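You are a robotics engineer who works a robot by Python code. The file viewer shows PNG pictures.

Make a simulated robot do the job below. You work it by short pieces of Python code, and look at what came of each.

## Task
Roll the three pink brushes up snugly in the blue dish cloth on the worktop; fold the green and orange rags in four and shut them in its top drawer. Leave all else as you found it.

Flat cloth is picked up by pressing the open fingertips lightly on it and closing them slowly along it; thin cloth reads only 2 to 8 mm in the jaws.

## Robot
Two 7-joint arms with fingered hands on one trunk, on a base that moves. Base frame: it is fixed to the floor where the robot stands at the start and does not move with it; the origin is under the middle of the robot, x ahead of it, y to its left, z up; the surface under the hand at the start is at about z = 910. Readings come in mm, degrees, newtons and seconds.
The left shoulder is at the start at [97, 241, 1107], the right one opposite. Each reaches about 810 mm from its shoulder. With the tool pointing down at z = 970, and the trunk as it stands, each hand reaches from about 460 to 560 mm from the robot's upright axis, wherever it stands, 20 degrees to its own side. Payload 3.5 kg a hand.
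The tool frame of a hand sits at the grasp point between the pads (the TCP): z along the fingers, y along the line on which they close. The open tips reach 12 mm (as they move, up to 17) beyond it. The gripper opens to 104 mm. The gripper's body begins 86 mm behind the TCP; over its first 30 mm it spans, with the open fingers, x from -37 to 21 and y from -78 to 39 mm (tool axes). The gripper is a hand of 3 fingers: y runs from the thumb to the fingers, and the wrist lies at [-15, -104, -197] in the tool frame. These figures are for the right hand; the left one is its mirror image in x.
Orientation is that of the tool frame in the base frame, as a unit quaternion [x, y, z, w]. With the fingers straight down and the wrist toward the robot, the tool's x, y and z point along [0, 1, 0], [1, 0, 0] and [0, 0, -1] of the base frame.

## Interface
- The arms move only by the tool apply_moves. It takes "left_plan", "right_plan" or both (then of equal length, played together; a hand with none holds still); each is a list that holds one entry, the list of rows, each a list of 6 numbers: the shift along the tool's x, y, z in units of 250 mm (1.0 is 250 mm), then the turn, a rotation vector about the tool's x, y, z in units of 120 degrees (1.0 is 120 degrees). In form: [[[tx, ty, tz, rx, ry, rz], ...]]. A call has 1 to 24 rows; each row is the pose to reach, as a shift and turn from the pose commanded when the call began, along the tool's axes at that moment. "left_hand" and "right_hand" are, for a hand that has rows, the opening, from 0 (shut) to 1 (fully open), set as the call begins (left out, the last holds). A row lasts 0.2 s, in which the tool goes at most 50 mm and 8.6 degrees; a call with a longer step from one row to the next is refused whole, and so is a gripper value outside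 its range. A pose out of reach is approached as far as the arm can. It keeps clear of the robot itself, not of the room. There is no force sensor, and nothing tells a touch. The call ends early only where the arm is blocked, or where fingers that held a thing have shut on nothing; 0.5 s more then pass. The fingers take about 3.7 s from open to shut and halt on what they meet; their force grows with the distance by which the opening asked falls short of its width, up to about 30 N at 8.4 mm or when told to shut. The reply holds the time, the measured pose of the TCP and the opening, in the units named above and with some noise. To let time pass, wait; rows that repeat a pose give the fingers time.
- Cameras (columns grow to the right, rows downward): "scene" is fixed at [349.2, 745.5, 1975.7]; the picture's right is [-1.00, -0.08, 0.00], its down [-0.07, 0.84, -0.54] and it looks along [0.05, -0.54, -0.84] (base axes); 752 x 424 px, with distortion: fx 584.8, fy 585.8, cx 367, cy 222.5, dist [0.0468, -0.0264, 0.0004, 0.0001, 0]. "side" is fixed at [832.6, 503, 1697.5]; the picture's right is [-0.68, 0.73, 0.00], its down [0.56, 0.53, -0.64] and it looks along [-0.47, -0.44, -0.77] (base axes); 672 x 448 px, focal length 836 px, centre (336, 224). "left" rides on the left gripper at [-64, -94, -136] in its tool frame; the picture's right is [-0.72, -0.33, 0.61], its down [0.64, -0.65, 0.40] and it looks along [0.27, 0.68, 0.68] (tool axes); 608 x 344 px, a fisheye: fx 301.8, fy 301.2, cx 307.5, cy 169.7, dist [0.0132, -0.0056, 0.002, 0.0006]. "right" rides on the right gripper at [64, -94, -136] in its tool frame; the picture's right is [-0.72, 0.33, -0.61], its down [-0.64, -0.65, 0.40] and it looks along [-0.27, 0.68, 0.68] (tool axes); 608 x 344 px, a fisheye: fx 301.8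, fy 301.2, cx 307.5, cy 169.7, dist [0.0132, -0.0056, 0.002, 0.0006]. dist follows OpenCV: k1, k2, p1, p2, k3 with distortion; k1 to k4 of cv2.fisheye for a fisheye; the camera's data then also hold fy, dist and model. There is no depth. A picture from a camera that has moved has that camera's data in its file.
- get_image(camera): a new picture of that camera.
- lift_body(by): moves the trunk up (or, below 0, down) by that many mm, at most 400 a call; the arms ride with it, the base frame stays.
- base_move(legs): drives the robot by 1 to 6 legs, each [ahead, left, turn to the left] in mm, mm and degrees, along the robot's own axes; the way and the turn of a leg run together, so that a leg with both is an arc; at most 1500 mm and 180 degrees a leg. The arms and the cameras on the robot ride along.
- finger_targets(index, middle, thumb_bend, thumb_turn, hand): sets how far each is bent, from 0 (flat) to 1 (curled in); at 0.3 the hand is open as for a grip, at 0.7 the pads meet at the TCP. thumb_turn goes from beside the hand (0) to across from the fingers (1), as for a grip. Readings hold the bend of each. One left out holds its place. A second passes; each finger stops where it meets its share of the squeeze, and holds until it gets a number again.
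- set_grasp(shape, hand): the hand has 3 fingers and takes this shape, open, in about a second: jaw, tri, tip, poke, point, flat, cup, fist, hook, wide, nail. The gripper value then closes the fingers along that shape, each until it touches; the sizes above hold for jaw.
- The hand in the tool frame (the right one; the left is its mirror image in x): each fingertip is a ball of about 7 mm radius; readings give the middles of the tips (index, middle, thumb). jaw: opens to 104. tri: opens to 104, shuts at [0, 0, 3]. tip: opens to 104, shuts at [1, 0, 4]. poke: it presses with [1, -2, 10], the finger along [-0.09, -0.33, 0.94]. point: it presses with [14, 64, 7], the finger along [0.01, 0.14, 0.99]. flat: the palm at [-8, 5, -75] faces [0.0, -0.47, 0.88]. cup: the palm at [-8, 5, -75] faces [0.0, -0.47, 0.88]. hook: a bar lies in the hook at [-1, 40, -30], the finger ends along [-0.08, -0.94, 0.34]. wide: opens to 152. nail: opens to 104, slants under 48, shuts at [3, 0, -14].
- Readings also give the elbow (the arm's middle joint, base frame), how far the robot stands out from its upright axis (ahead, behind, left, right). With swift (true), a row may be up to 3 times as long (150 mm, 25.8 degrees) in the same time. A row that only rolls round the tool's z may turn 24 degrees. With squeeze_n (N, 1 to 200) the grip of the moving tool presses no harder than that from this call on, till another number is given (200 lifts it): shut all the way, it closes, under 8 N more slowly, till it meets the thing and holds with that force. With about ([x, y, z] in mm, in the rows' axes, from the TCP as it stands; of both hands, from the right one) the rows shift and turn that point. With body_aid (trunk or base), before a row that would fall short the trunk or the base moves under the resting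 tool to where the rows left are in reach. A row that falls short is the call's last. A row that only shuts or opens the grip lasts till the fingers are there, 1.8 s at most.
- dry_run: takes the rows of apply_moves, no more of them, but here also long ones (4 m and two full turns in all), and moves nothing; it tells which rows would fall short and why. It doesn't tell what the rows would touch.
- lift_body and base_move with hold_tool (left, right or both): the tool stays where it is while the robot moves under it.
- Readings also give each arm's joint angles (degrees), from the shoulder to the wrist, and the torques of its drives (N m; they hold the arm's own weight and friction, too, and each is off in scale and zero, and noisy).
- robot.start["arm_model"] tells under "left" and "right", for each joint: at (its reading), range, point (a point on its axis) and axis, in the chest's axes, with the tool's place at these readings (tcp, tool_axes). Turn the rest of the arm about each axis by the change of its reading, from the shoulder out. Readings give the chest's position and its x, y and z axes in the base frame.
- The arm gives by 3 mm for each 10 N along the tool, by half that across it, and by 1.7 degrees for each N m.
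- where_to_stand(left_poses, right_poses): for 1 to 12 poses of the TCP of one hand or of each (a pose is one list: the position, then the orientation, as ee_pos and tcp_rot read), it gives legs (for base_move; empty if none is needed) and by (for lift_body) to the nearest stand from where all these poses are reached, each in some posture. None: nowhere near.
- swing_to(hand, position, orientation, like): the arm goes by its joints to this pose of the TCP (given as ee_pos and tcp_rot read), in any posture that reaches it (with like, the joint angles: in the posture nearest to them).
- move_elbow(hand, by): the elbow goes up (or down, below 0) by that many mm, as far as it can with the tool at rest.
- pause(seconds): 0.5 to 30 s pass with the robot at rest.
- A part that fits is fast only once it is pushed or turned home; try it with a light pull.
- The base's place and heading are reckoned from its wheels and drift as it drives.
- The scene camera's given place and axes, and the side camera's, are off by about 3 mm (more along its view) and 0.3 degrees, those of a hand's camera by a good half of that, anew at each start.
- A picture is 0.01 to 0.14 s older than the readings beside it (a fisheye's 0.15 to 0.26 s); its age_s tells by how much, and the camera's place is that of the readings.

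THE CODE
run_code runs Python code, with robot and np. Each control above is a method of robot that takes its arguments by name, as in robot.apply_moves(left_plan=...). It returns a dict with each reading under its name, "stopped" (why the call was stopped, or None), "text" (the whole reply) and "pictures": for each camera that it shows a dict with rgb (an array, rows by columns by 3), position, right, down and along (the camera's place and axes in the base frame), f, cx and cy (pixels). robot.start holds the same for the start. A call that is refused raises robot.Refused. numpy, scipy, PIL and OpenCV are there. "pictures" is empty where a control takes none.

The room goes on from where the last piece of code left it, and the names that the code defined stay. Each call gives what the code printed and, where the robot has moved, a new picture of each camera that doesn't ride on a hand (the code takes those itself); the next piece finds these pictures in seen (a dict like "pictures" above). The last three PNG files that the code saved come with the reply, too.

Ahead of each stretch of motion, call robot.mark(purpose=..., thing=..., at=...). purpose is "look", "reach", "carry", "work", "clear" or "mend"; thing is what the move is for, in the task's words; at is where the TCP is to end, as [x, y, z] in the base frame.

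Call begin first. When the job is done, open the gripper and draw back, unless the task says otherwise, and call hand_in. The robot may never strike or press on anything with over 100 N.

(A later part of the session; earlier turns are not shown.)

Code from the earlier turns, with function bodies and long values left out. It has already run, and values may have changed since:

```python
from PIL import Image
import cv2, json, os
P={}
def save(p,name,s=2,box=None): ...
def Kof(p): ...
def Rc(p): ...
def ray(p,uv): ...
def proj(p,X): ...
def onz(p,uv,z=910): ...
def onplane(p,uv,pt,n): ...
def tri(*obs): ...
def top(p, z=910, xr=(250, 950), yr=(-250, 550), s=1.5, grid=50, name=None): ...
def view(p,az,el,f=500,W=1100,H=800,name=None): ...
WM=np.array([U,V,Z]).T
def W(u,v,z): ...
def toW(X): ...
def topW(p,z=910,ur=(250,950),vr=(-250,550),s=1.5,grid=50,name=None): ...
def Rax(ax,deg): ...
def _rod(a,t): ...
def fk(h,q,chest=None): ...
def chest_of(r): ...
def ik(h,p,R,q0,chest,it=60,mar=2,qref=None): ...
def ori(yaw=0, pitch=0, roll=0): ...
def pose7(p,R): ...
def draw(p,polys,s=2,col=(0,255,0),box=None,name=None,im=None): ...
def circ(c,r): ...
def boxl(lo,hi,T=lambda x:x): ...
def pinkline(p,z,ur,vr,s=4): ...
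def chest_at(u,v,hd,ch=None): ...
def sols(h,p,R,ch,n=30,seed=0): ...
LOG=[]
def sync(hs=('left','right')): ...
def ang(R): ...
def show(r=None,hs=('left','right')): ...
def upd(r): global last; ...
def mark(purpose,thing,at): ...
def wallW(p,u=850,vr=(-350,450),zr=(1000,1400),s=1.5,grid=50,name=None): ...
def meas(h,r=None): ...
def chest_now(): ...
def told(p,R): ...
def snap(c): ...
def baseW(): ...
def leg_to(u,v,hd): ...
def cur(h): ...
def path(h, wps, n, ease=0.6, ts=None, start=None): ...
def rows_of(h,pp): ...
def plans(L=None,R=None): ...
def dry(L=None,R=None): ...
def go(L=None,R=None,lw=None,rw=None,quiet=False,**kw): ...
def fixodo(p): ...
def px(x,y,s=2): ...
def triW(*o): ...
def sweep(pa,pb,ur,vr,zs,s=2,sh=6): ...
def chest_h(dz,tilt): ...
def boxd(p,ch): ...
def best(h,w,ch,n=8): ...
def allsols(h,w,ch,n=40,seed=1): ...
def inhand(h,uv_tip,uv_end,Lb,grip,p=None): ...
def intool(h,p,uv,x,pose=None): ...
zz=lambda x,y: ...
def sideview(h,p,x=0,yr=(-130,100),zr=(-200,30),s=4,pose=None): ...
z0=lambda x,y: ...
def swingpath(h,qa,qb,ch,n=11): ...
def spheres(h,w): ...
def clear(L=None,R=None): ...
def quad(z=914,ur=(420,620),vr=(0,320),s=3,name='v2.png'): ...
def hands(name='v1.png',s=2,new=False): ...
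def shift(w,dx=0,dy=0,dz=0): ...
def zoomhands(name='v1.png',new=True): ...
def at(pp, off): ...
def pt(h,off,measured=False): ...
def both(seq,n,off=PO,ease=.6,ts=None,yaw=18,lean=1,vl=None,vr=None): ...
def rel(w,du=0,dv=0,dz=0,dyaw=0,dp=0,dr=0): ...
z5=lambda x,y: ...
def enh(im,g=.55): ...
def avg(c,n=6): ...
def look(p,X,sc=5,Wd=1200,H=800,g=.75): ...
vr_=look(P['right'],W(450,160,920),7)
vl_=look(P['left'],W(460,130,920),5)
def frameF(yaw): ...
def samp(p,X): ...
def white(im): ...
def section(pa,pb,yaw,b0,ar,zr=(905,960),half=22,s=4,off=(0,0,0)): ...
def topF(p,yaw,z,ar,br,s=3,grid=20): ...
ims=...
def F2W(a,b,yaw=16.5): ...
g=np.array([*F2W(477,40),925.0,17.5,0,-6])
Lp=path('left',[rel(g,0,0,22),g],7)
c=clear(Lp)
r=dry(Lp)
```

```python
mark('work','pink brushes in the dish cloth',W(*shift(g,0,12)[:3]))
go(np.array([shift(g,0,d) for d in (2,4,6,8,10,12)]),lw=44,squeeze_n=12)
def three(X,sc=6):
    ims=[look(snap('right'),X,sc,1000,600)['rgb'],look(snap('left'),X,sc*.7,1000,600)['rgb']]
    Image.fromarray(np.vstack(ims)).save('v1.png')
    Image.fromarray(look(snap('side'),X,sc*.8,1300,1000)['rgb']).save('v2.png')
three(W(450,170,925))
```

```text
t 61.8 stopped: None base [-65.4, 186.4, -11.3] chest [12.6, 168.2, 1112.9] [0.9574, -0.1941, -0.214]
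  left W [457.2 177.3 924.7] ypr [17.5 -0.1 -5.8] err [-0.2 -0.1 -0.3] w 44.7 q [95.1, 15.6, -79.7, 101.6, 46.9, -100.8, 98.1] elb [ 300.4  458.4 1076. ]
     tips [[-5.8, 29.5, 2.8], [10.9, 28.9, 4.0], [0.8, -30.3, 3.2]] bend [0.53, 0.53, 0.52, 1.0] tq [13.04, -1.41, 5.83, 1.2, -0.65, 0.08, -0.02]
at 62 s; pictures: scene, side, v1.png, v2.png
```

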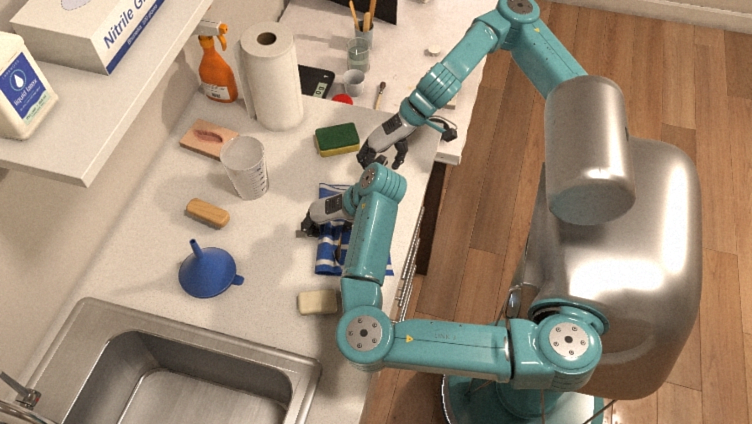

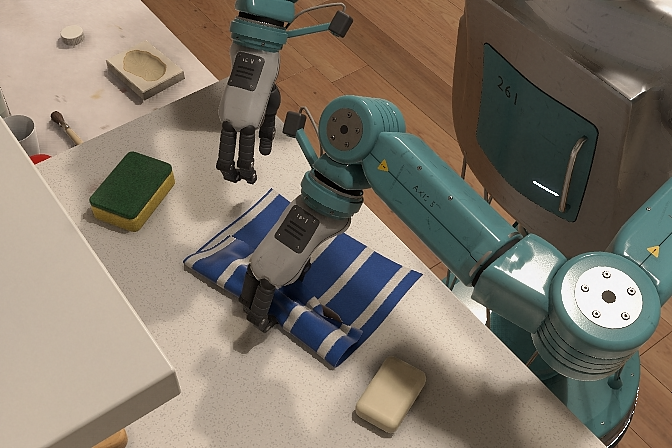

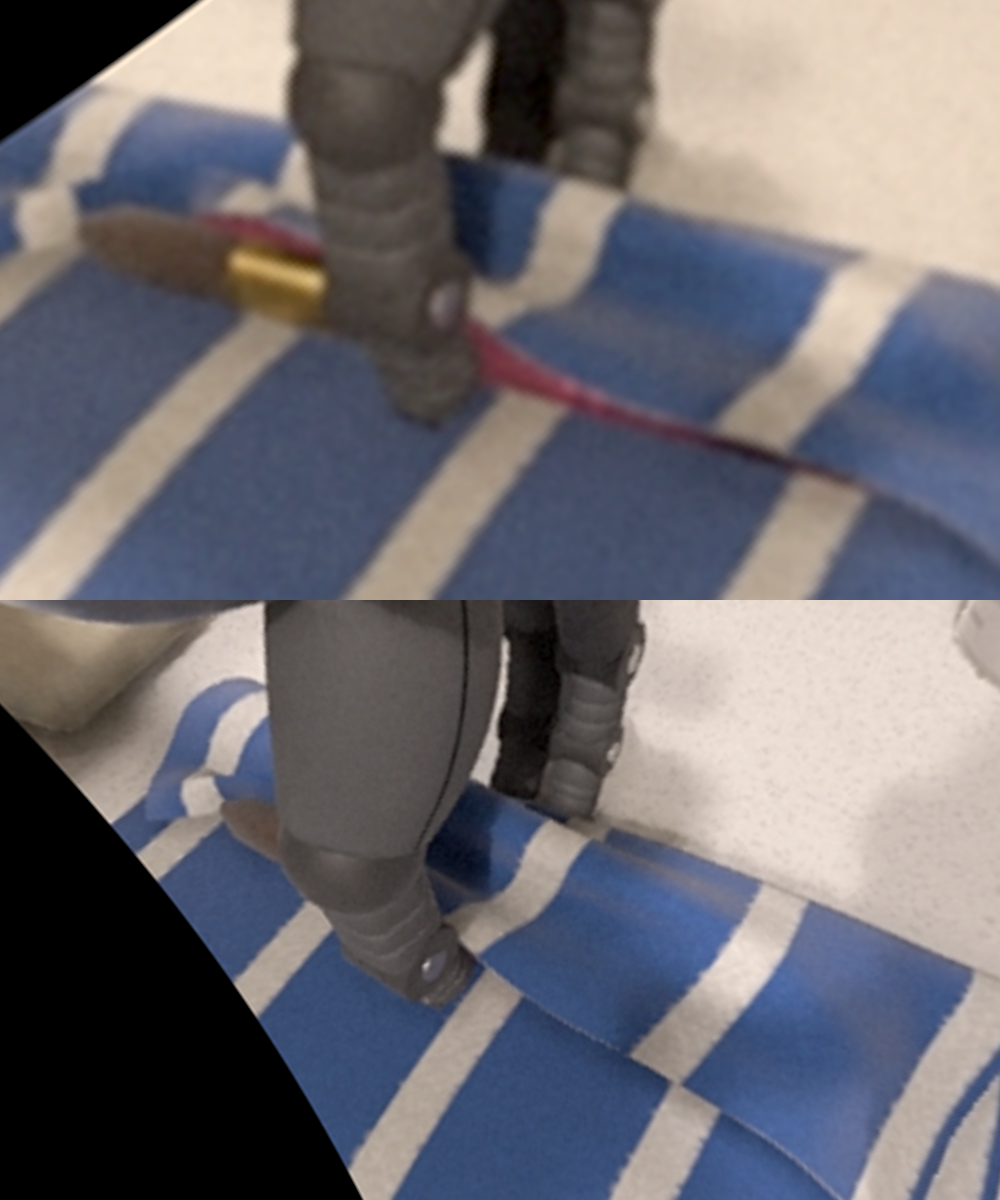

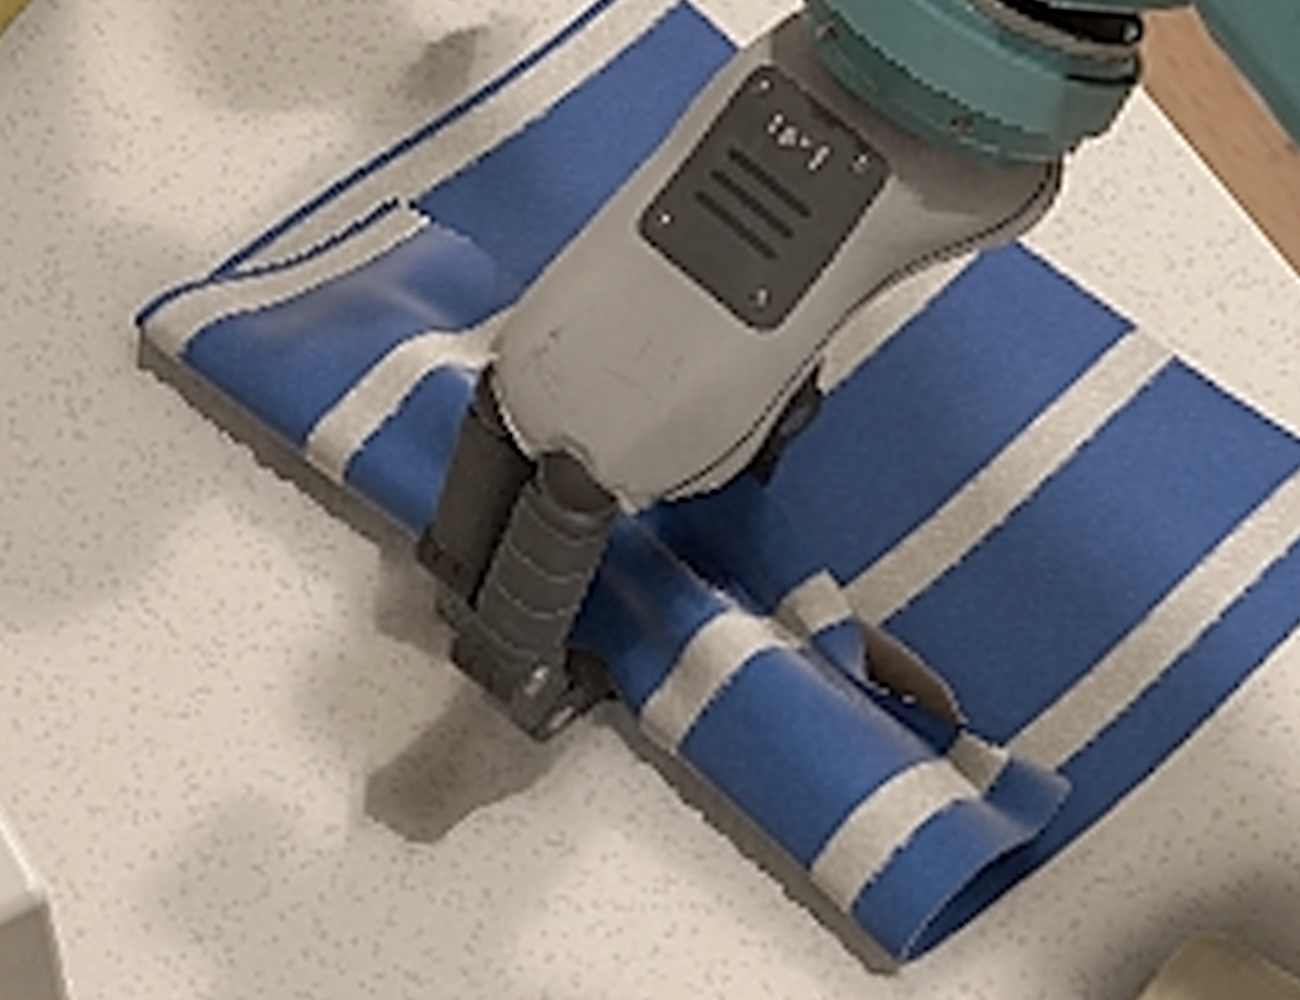

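```python
g2=cur('left')
mark('work','pink brushes in the dish cloth',W(*shift(g2,0,3)[:3]))
go(np.array([shift(g2,0,d) for d in (1,2,3,3,3)]),lw=24,squeeze_n=12)
three(W(455,170,925))
```

```text
t 63.8 stopped: None base [-65.4, 186.4, -11.3] chest [12.3, 168.2, 1113.0] [0.9574, -0.1942, -0.2137]
  left W [460.2 178.  927.4] ypr [17.5 -0.  -6. ] err [-0.1 -0.4  2.4] w 38.4 q [95.3, 15.7, -79.5, 101.0, 47.0, -100.5, 97.5] elb [ 300.4  458.4 1077. ]
     tips [[-6.6, 23.2, 3.6], [11.3, 24.1, 4.4], [0.8, -30.3, 3.2]] bend [0.58, 0.57, 0.55, 1.0] tq [11.82, -1.67, 4.58, 0.62, -0.28, -0.08, -0.02]
at 64 s; pictures: scene, side, v1.png, v2.png
```

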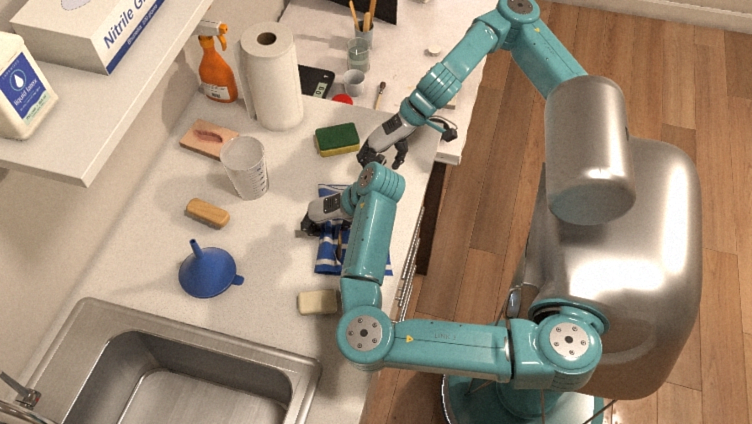

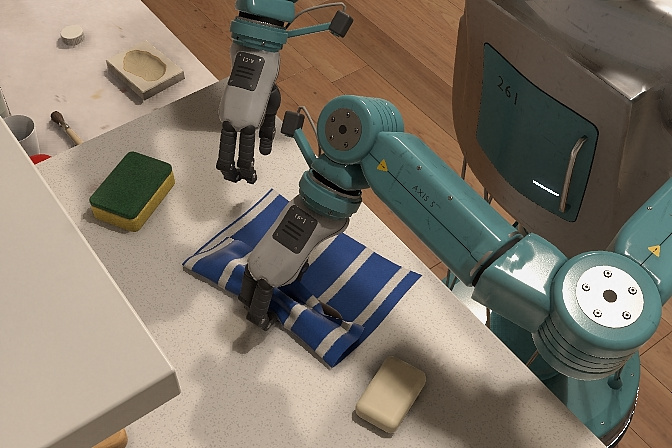

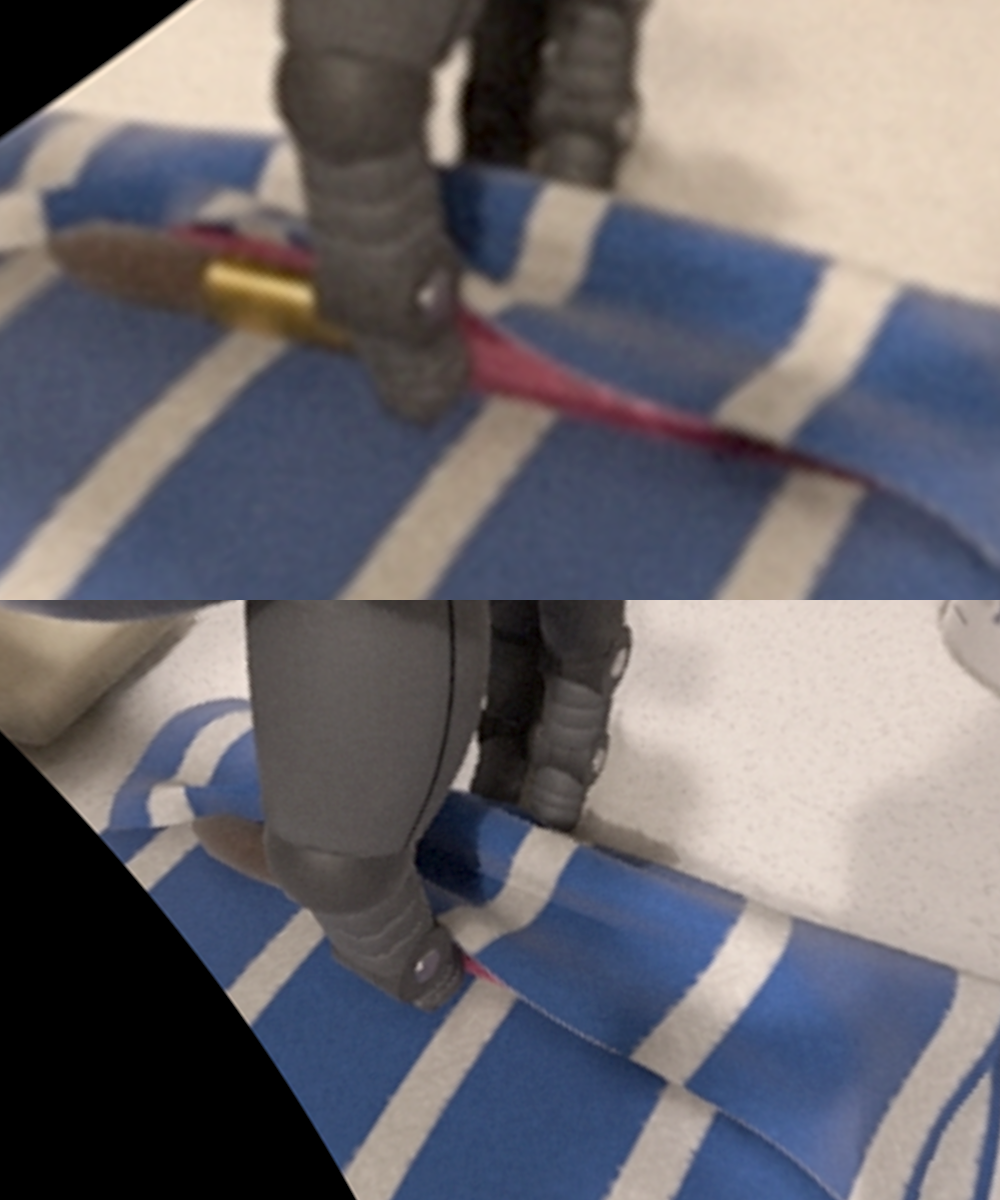

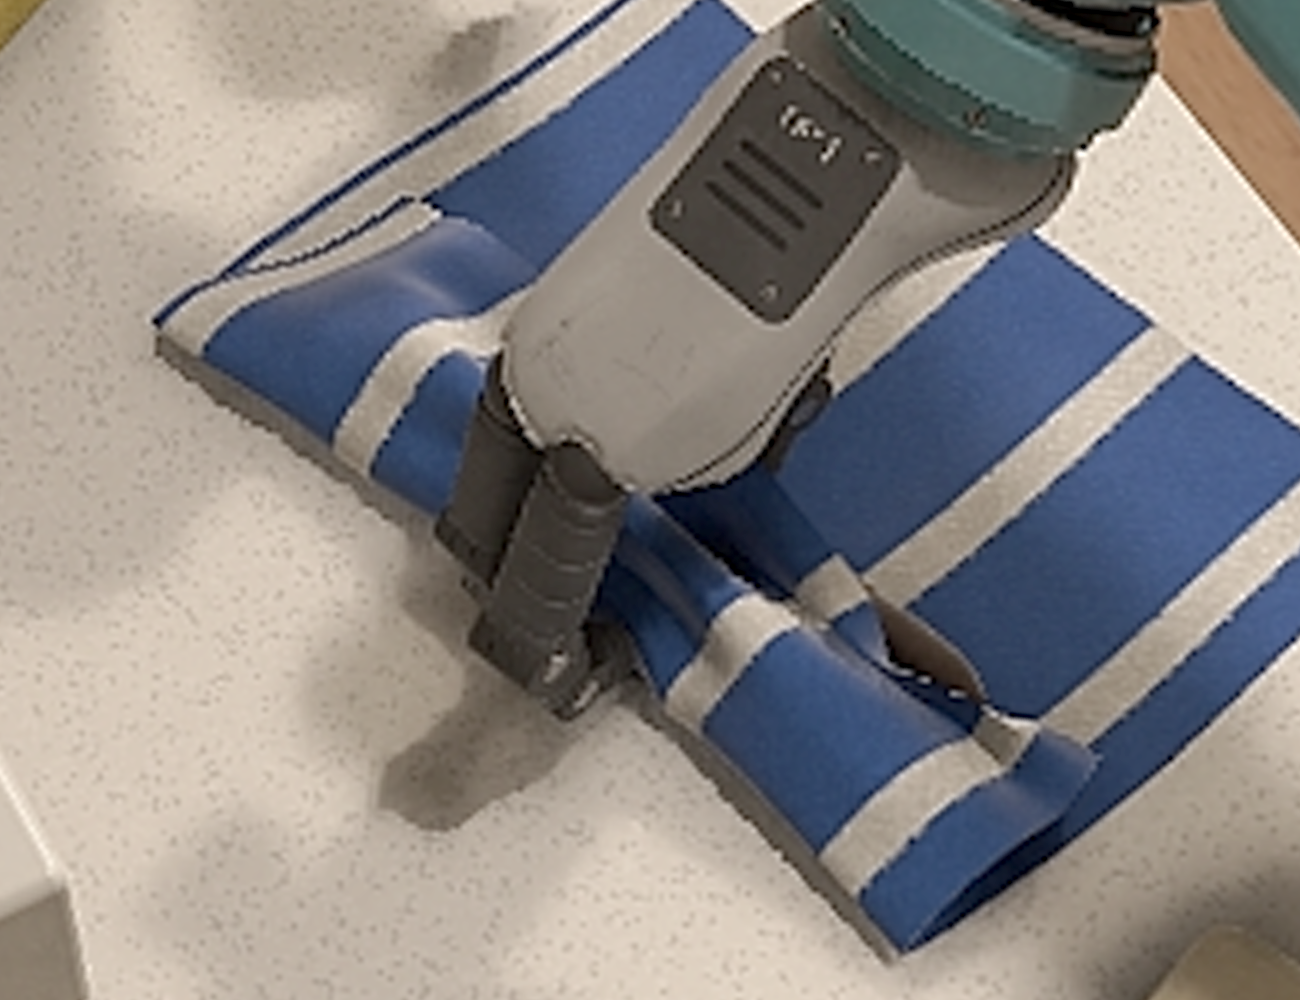

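```python
g3=np.array([496,166,928.6,3,0,-6])
Lp=path('left',[rel(cur('left'),2,0,4.2),g3],9)
clear(Lp)
mark('carry','pink brushes in the dish cloth',W(*g3[:3]))
go(np.vstack([Lp,[rel(g3,0,0,-1.5)]]))
three(W(490,160,925))
ims=[topW(snap(c),912,(330,560),(0,320)) for c in ('right','side')]
Image.fromarray(np.hstack(ims)).save('v3.png')
```

```text
clear {'hands': (36, 2, (0, 5))}
t 66.8 stopped: None base [-65.4, 186.4, -11.3] chest [12.2, 168.3, 1111.7] [0.9573, -0.1941, -0.2143]
  left W [496.1 165.9 934.4] ypr [ 3.3  0.5 -6.1] err [ 0.1 -0.1  7.3] w 31.5 q [96.9, 16.6, -79.2, 93.5, 49.4, -86.8, 79.9] elb [ 300.5  463.5 1084. ]
     tips [[-6.1, 19.3, 4.7], [10.6, 20.2, 4.6], [-0.6, -28.0, 3.3]] bend [0.61, 0.6, 0.55, 1.0] tq [7.81, -1.35, 2.14, 0.63, 0.49, -0.15, -0.09]
at 68 s; pictures: scene, side, v1.png, v2.png, v3.png
```

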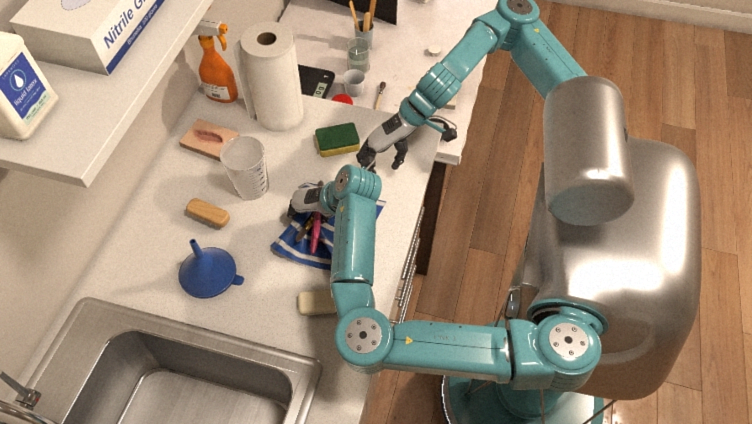

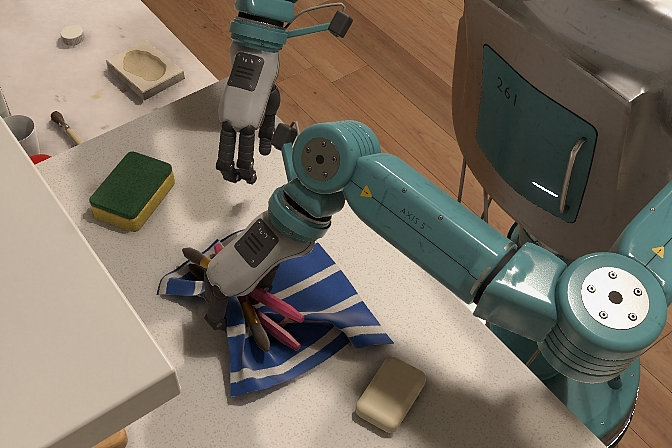

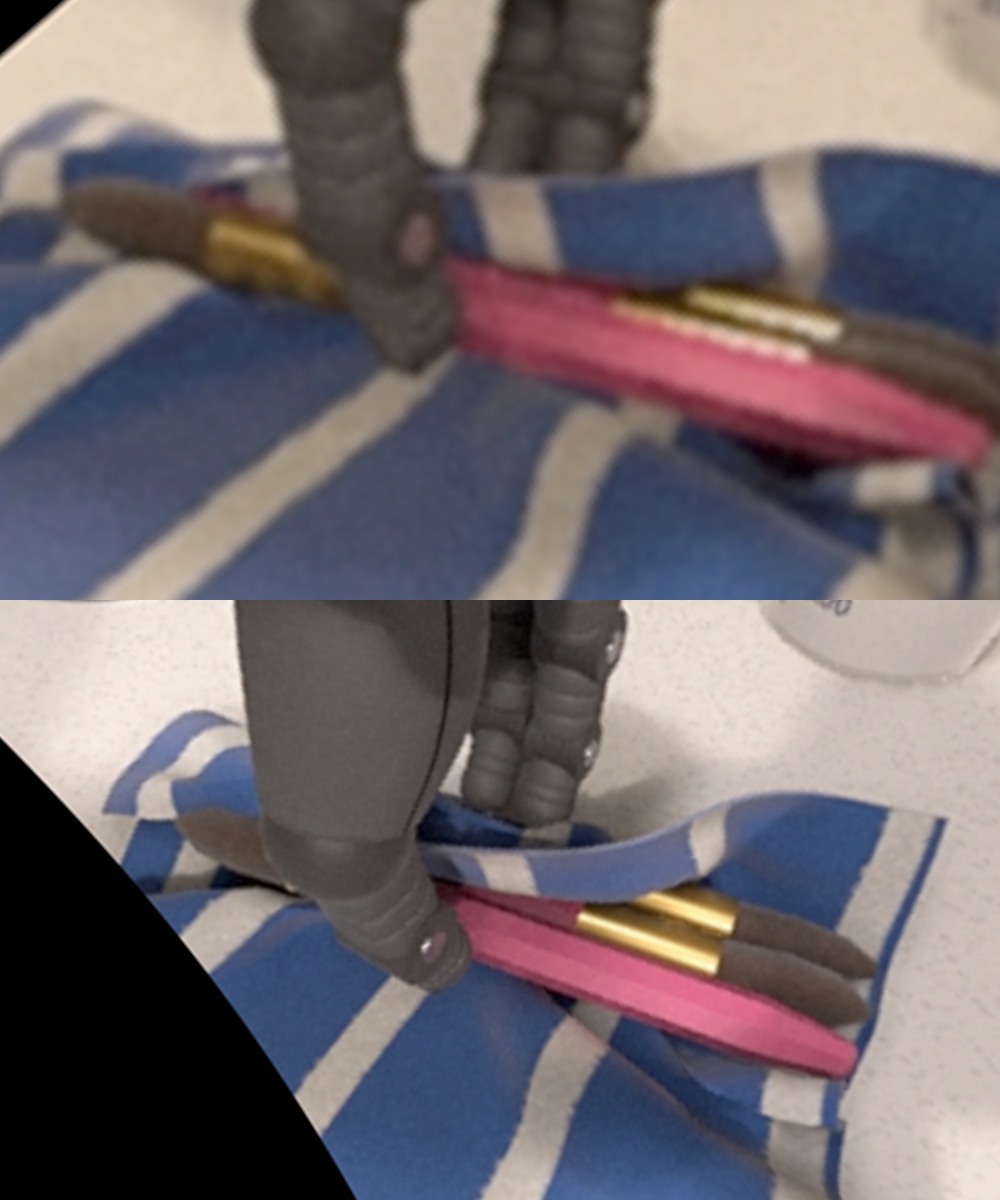

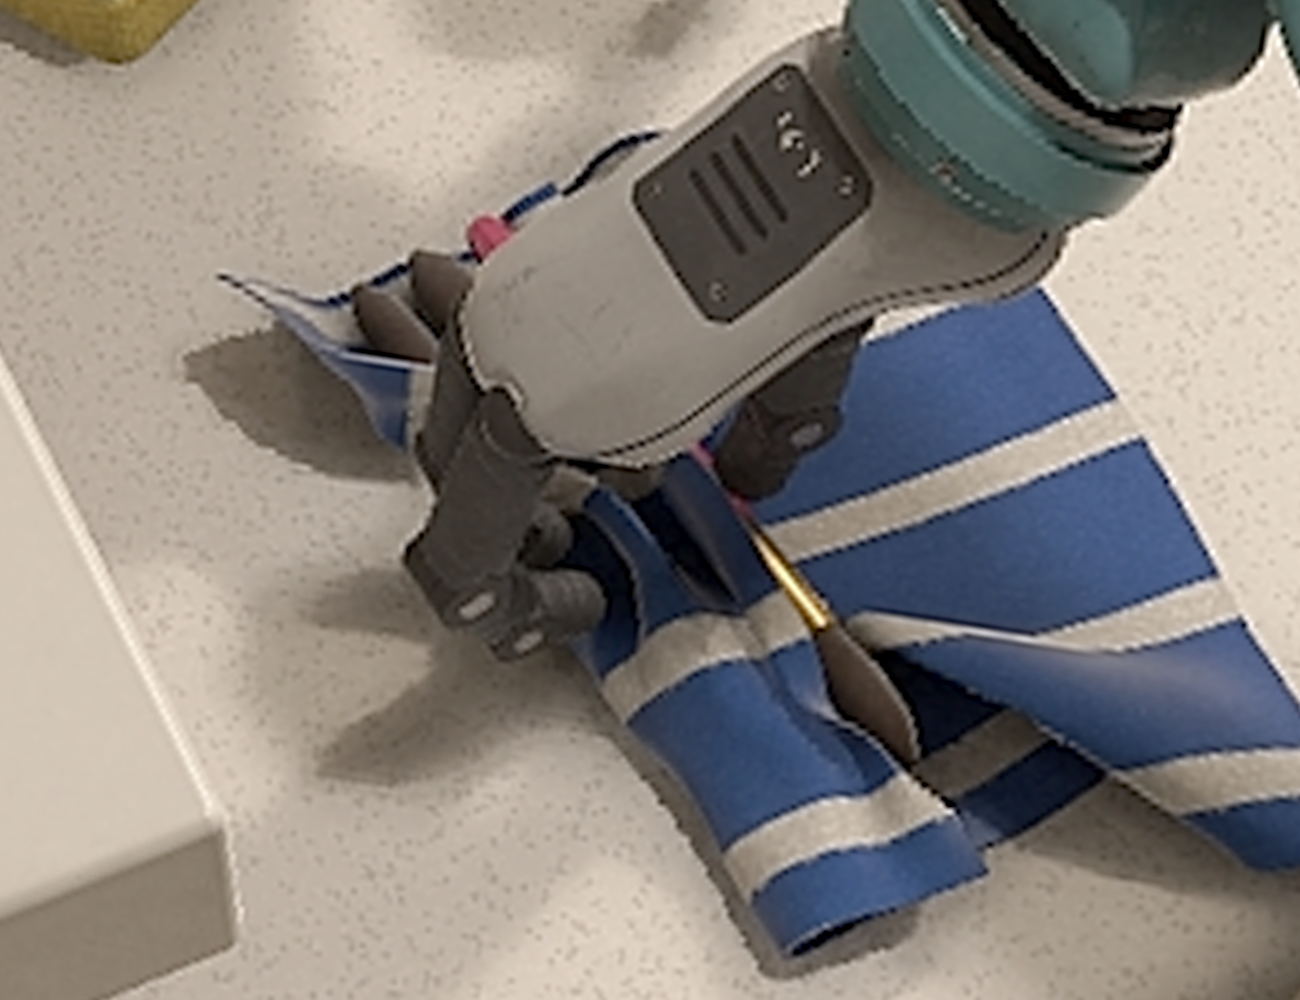

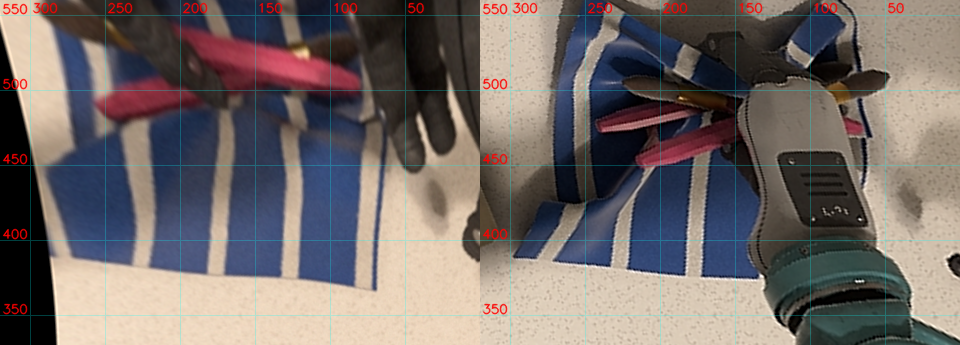

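```python
r=robot.get_image(camera='left'); print({k:r[k] for k in r if k.startswith('left_') or k=='time'})
three(W(490,160,925),5)
ims=[topW(snap(c),912,(340,580),(0,320)) for c in ('left','right','side','scene')]
Image.fromarray(np.vstack([np.hstack(ims[:2]),np.hstack(ims[2:])])).save('v3.png')
```

```text
{}
at 69 s; pictures: v1.png, v2.png, v3.png
```

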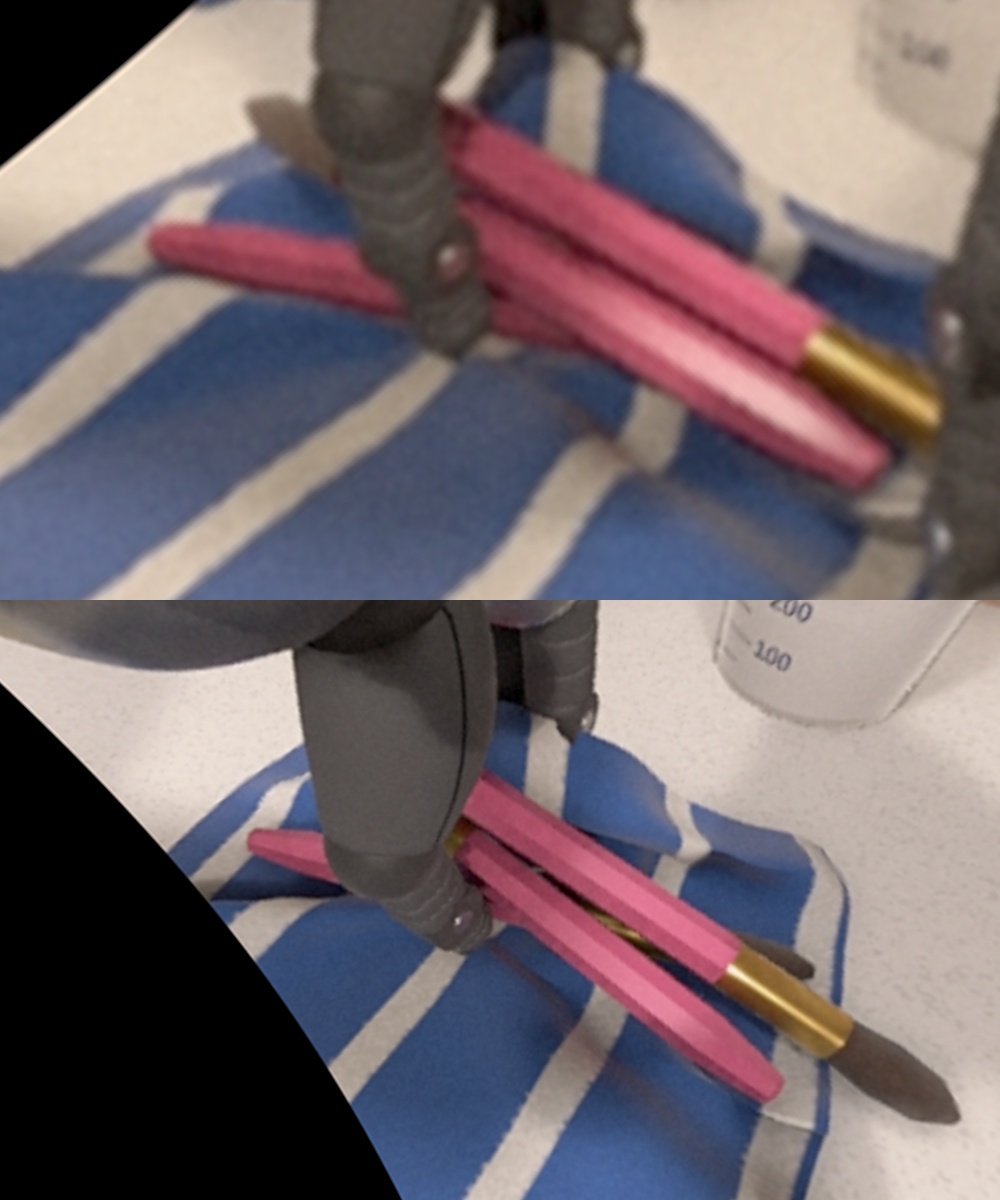

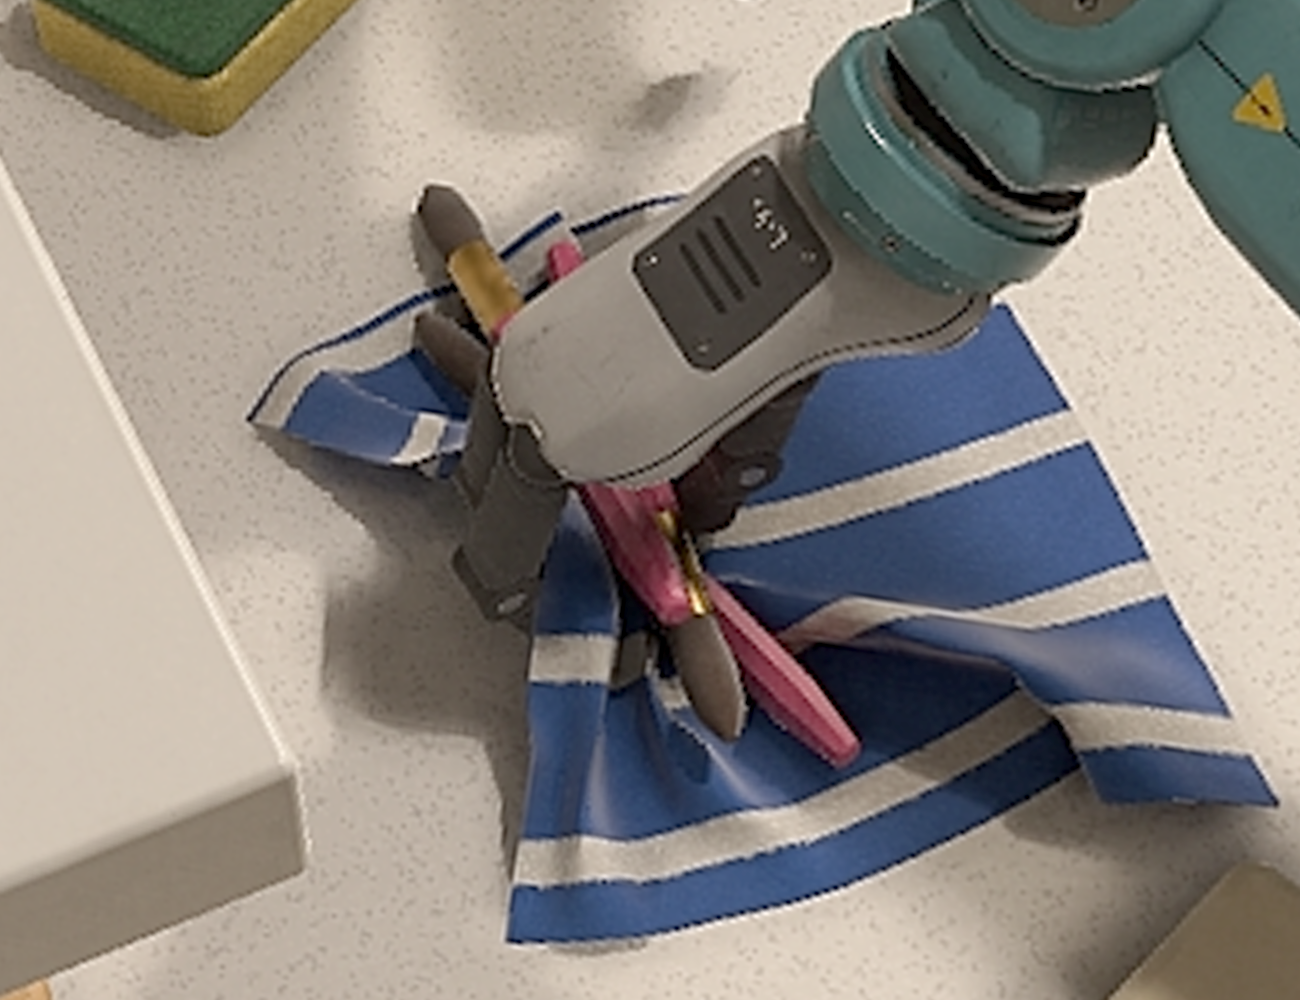

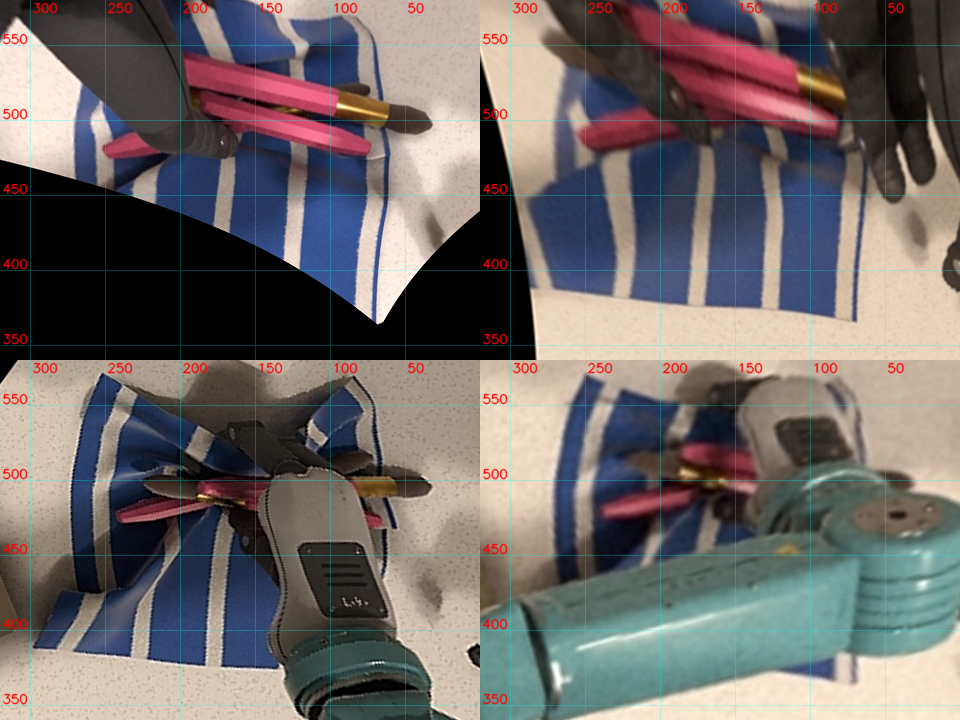

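```python
upd(robot.pause(seconds=0.5)); show()
hands(new=True); save(snap('side'),'v2.png',4.5,(140,200,410,410))
```

```text
t 69.2 stopped: None base [-65.4, 186.4, -11.3] chest [13.1, 168.1, 1111.7] [0.9571, -0.1941, -0.2153]
  left W [495.9 166.1 927.6] ypr [ 3.1  0.1 -5.8] err [-0.1  0.1  0.5] w 23.7 q [96.4, 16.6, -79.6, 93.5, 49.2, -86.5, 79.9] elb [ 300.5  463.5 1081. ]
     tips [[-6.1, 19.3, 4.7], [10.7, 19.2, 3.7], [-0.4, -20.8, 3.1]] bend [0.61, 0.61, 0.6, 1.0] tq [14.29, -1.71, 6.0, 0.91, -0.61, 0.21, 0.02]
  right W [384.7  20.2 965.1] ypr [32.   2.2  0.8] err [-0.3  0.2  0.1] w 35.7 q [109.5, 54.4, -87.3, 127.6, -108.3, 64.8, -133.5] elb [ 192.4 -304.3 1133. ]
     tips [[5.5, 24.1, 4.0], [-10.4, 25.0, 3.4], [-0.1, -25.8, 3.3]] bend [0.57, 0.56, 0.57, 1.0] tq [10.45, -0.35, 5.95, 0.22, -0.29, -0.49, 0.09]
at 69 s; pictures: scene, side, v1.png, v2.png
```

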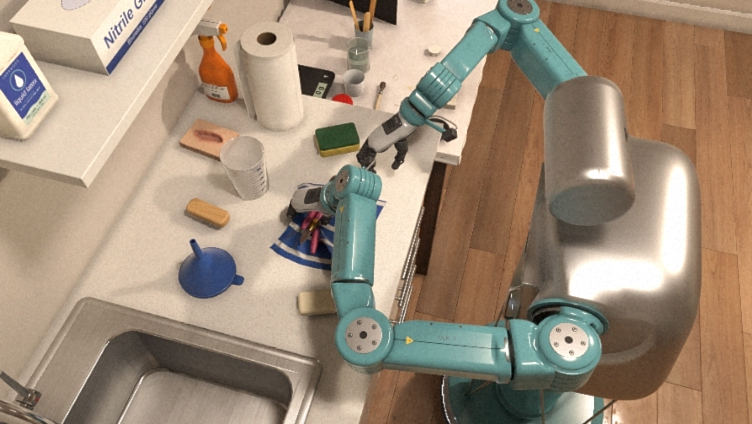

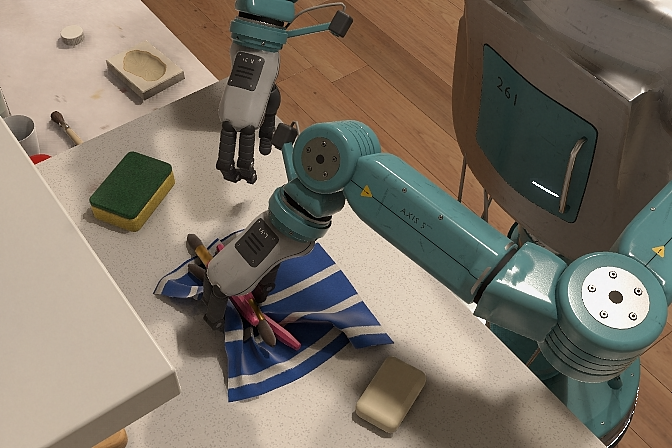

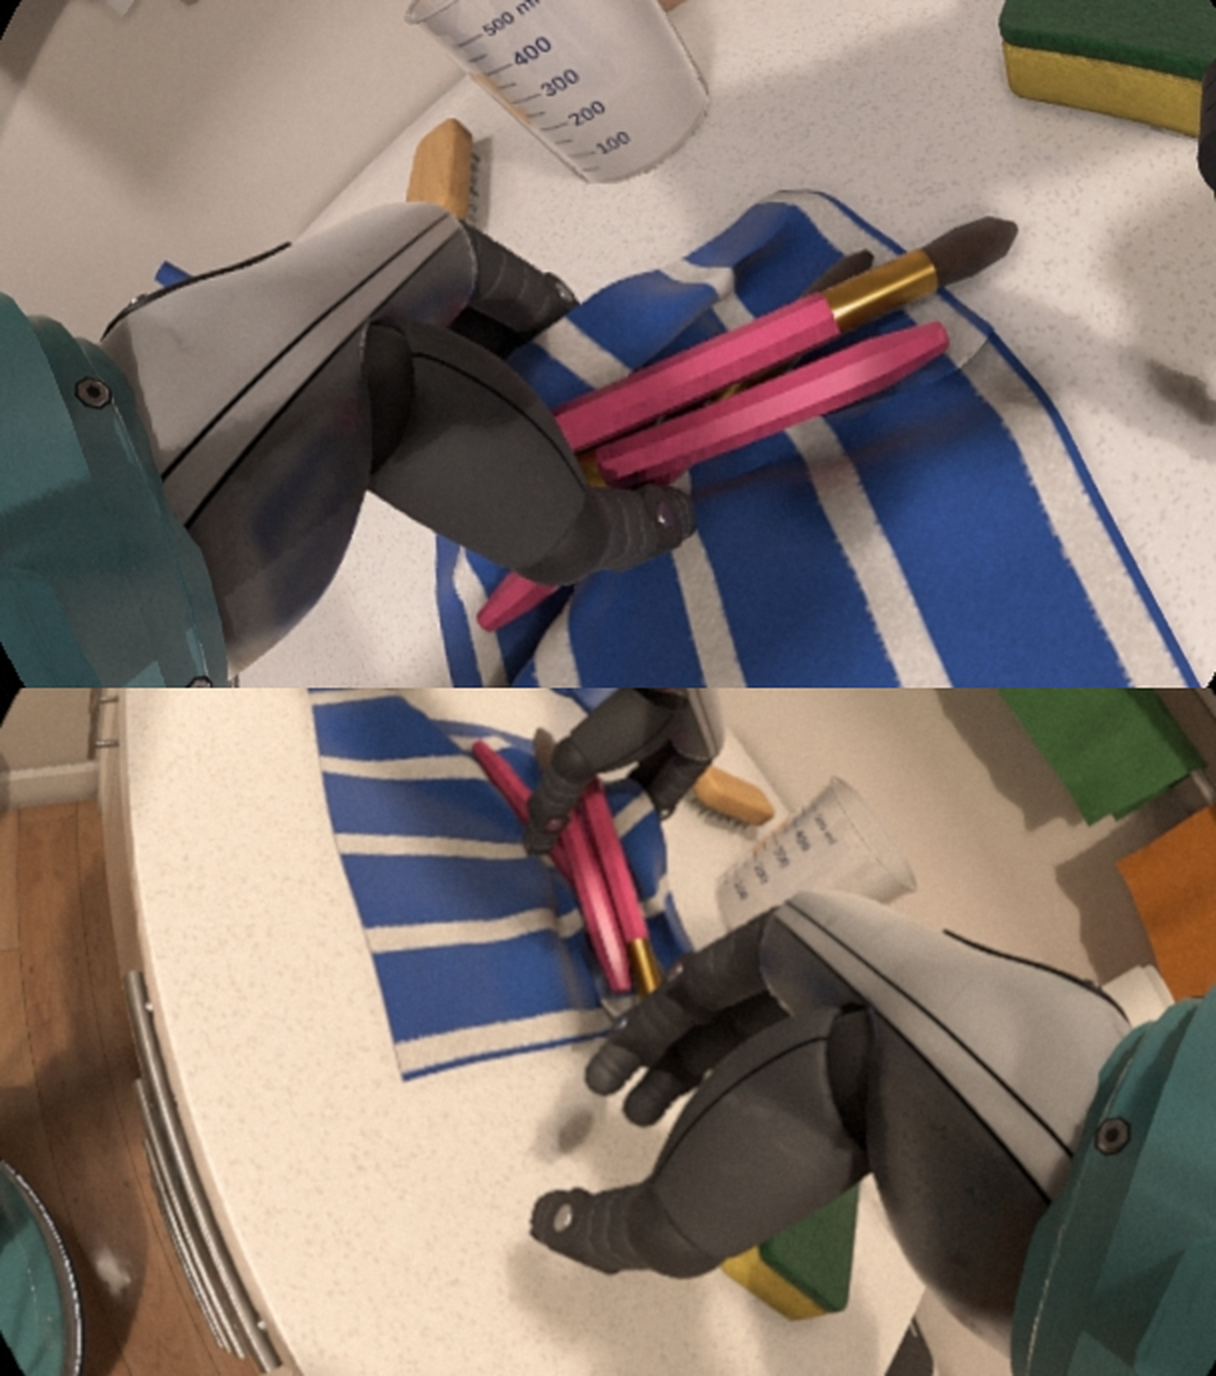

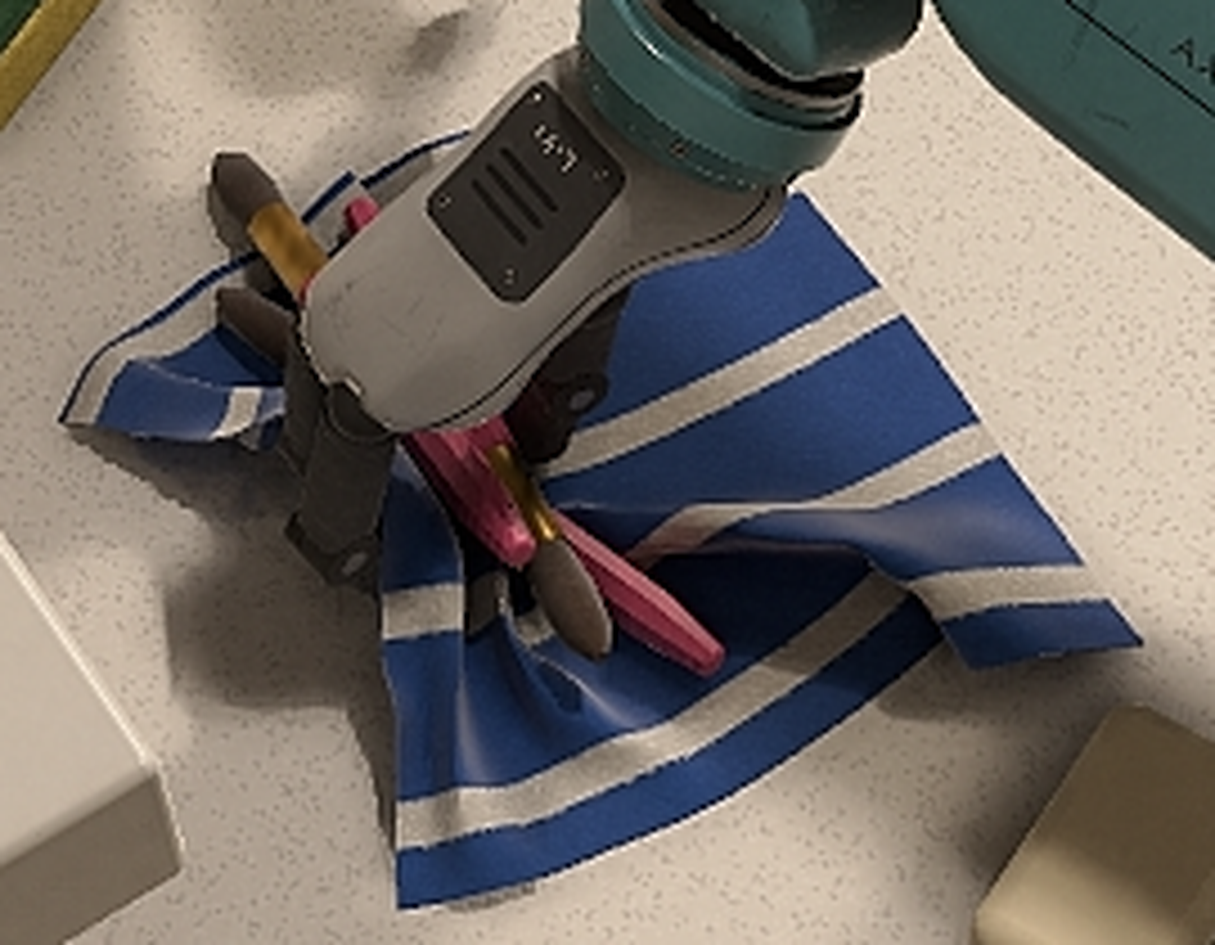

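```python
g=cur('left')
mark('mend','blue dish cloth',W(*rel(g,15,0,50)[:3]))
go(np.array([shift(rel(g,0,0,dz),0,d) for d,dz in ((2,.5),(5,1),(8,1.5),(11,2),(13,3),(15,5),(16,8))]),lw=60,quiet=True)
three(W(490,160,925),5)
```

```text
at 71 s; pictures: scene, side, v1.png, v2.png
```

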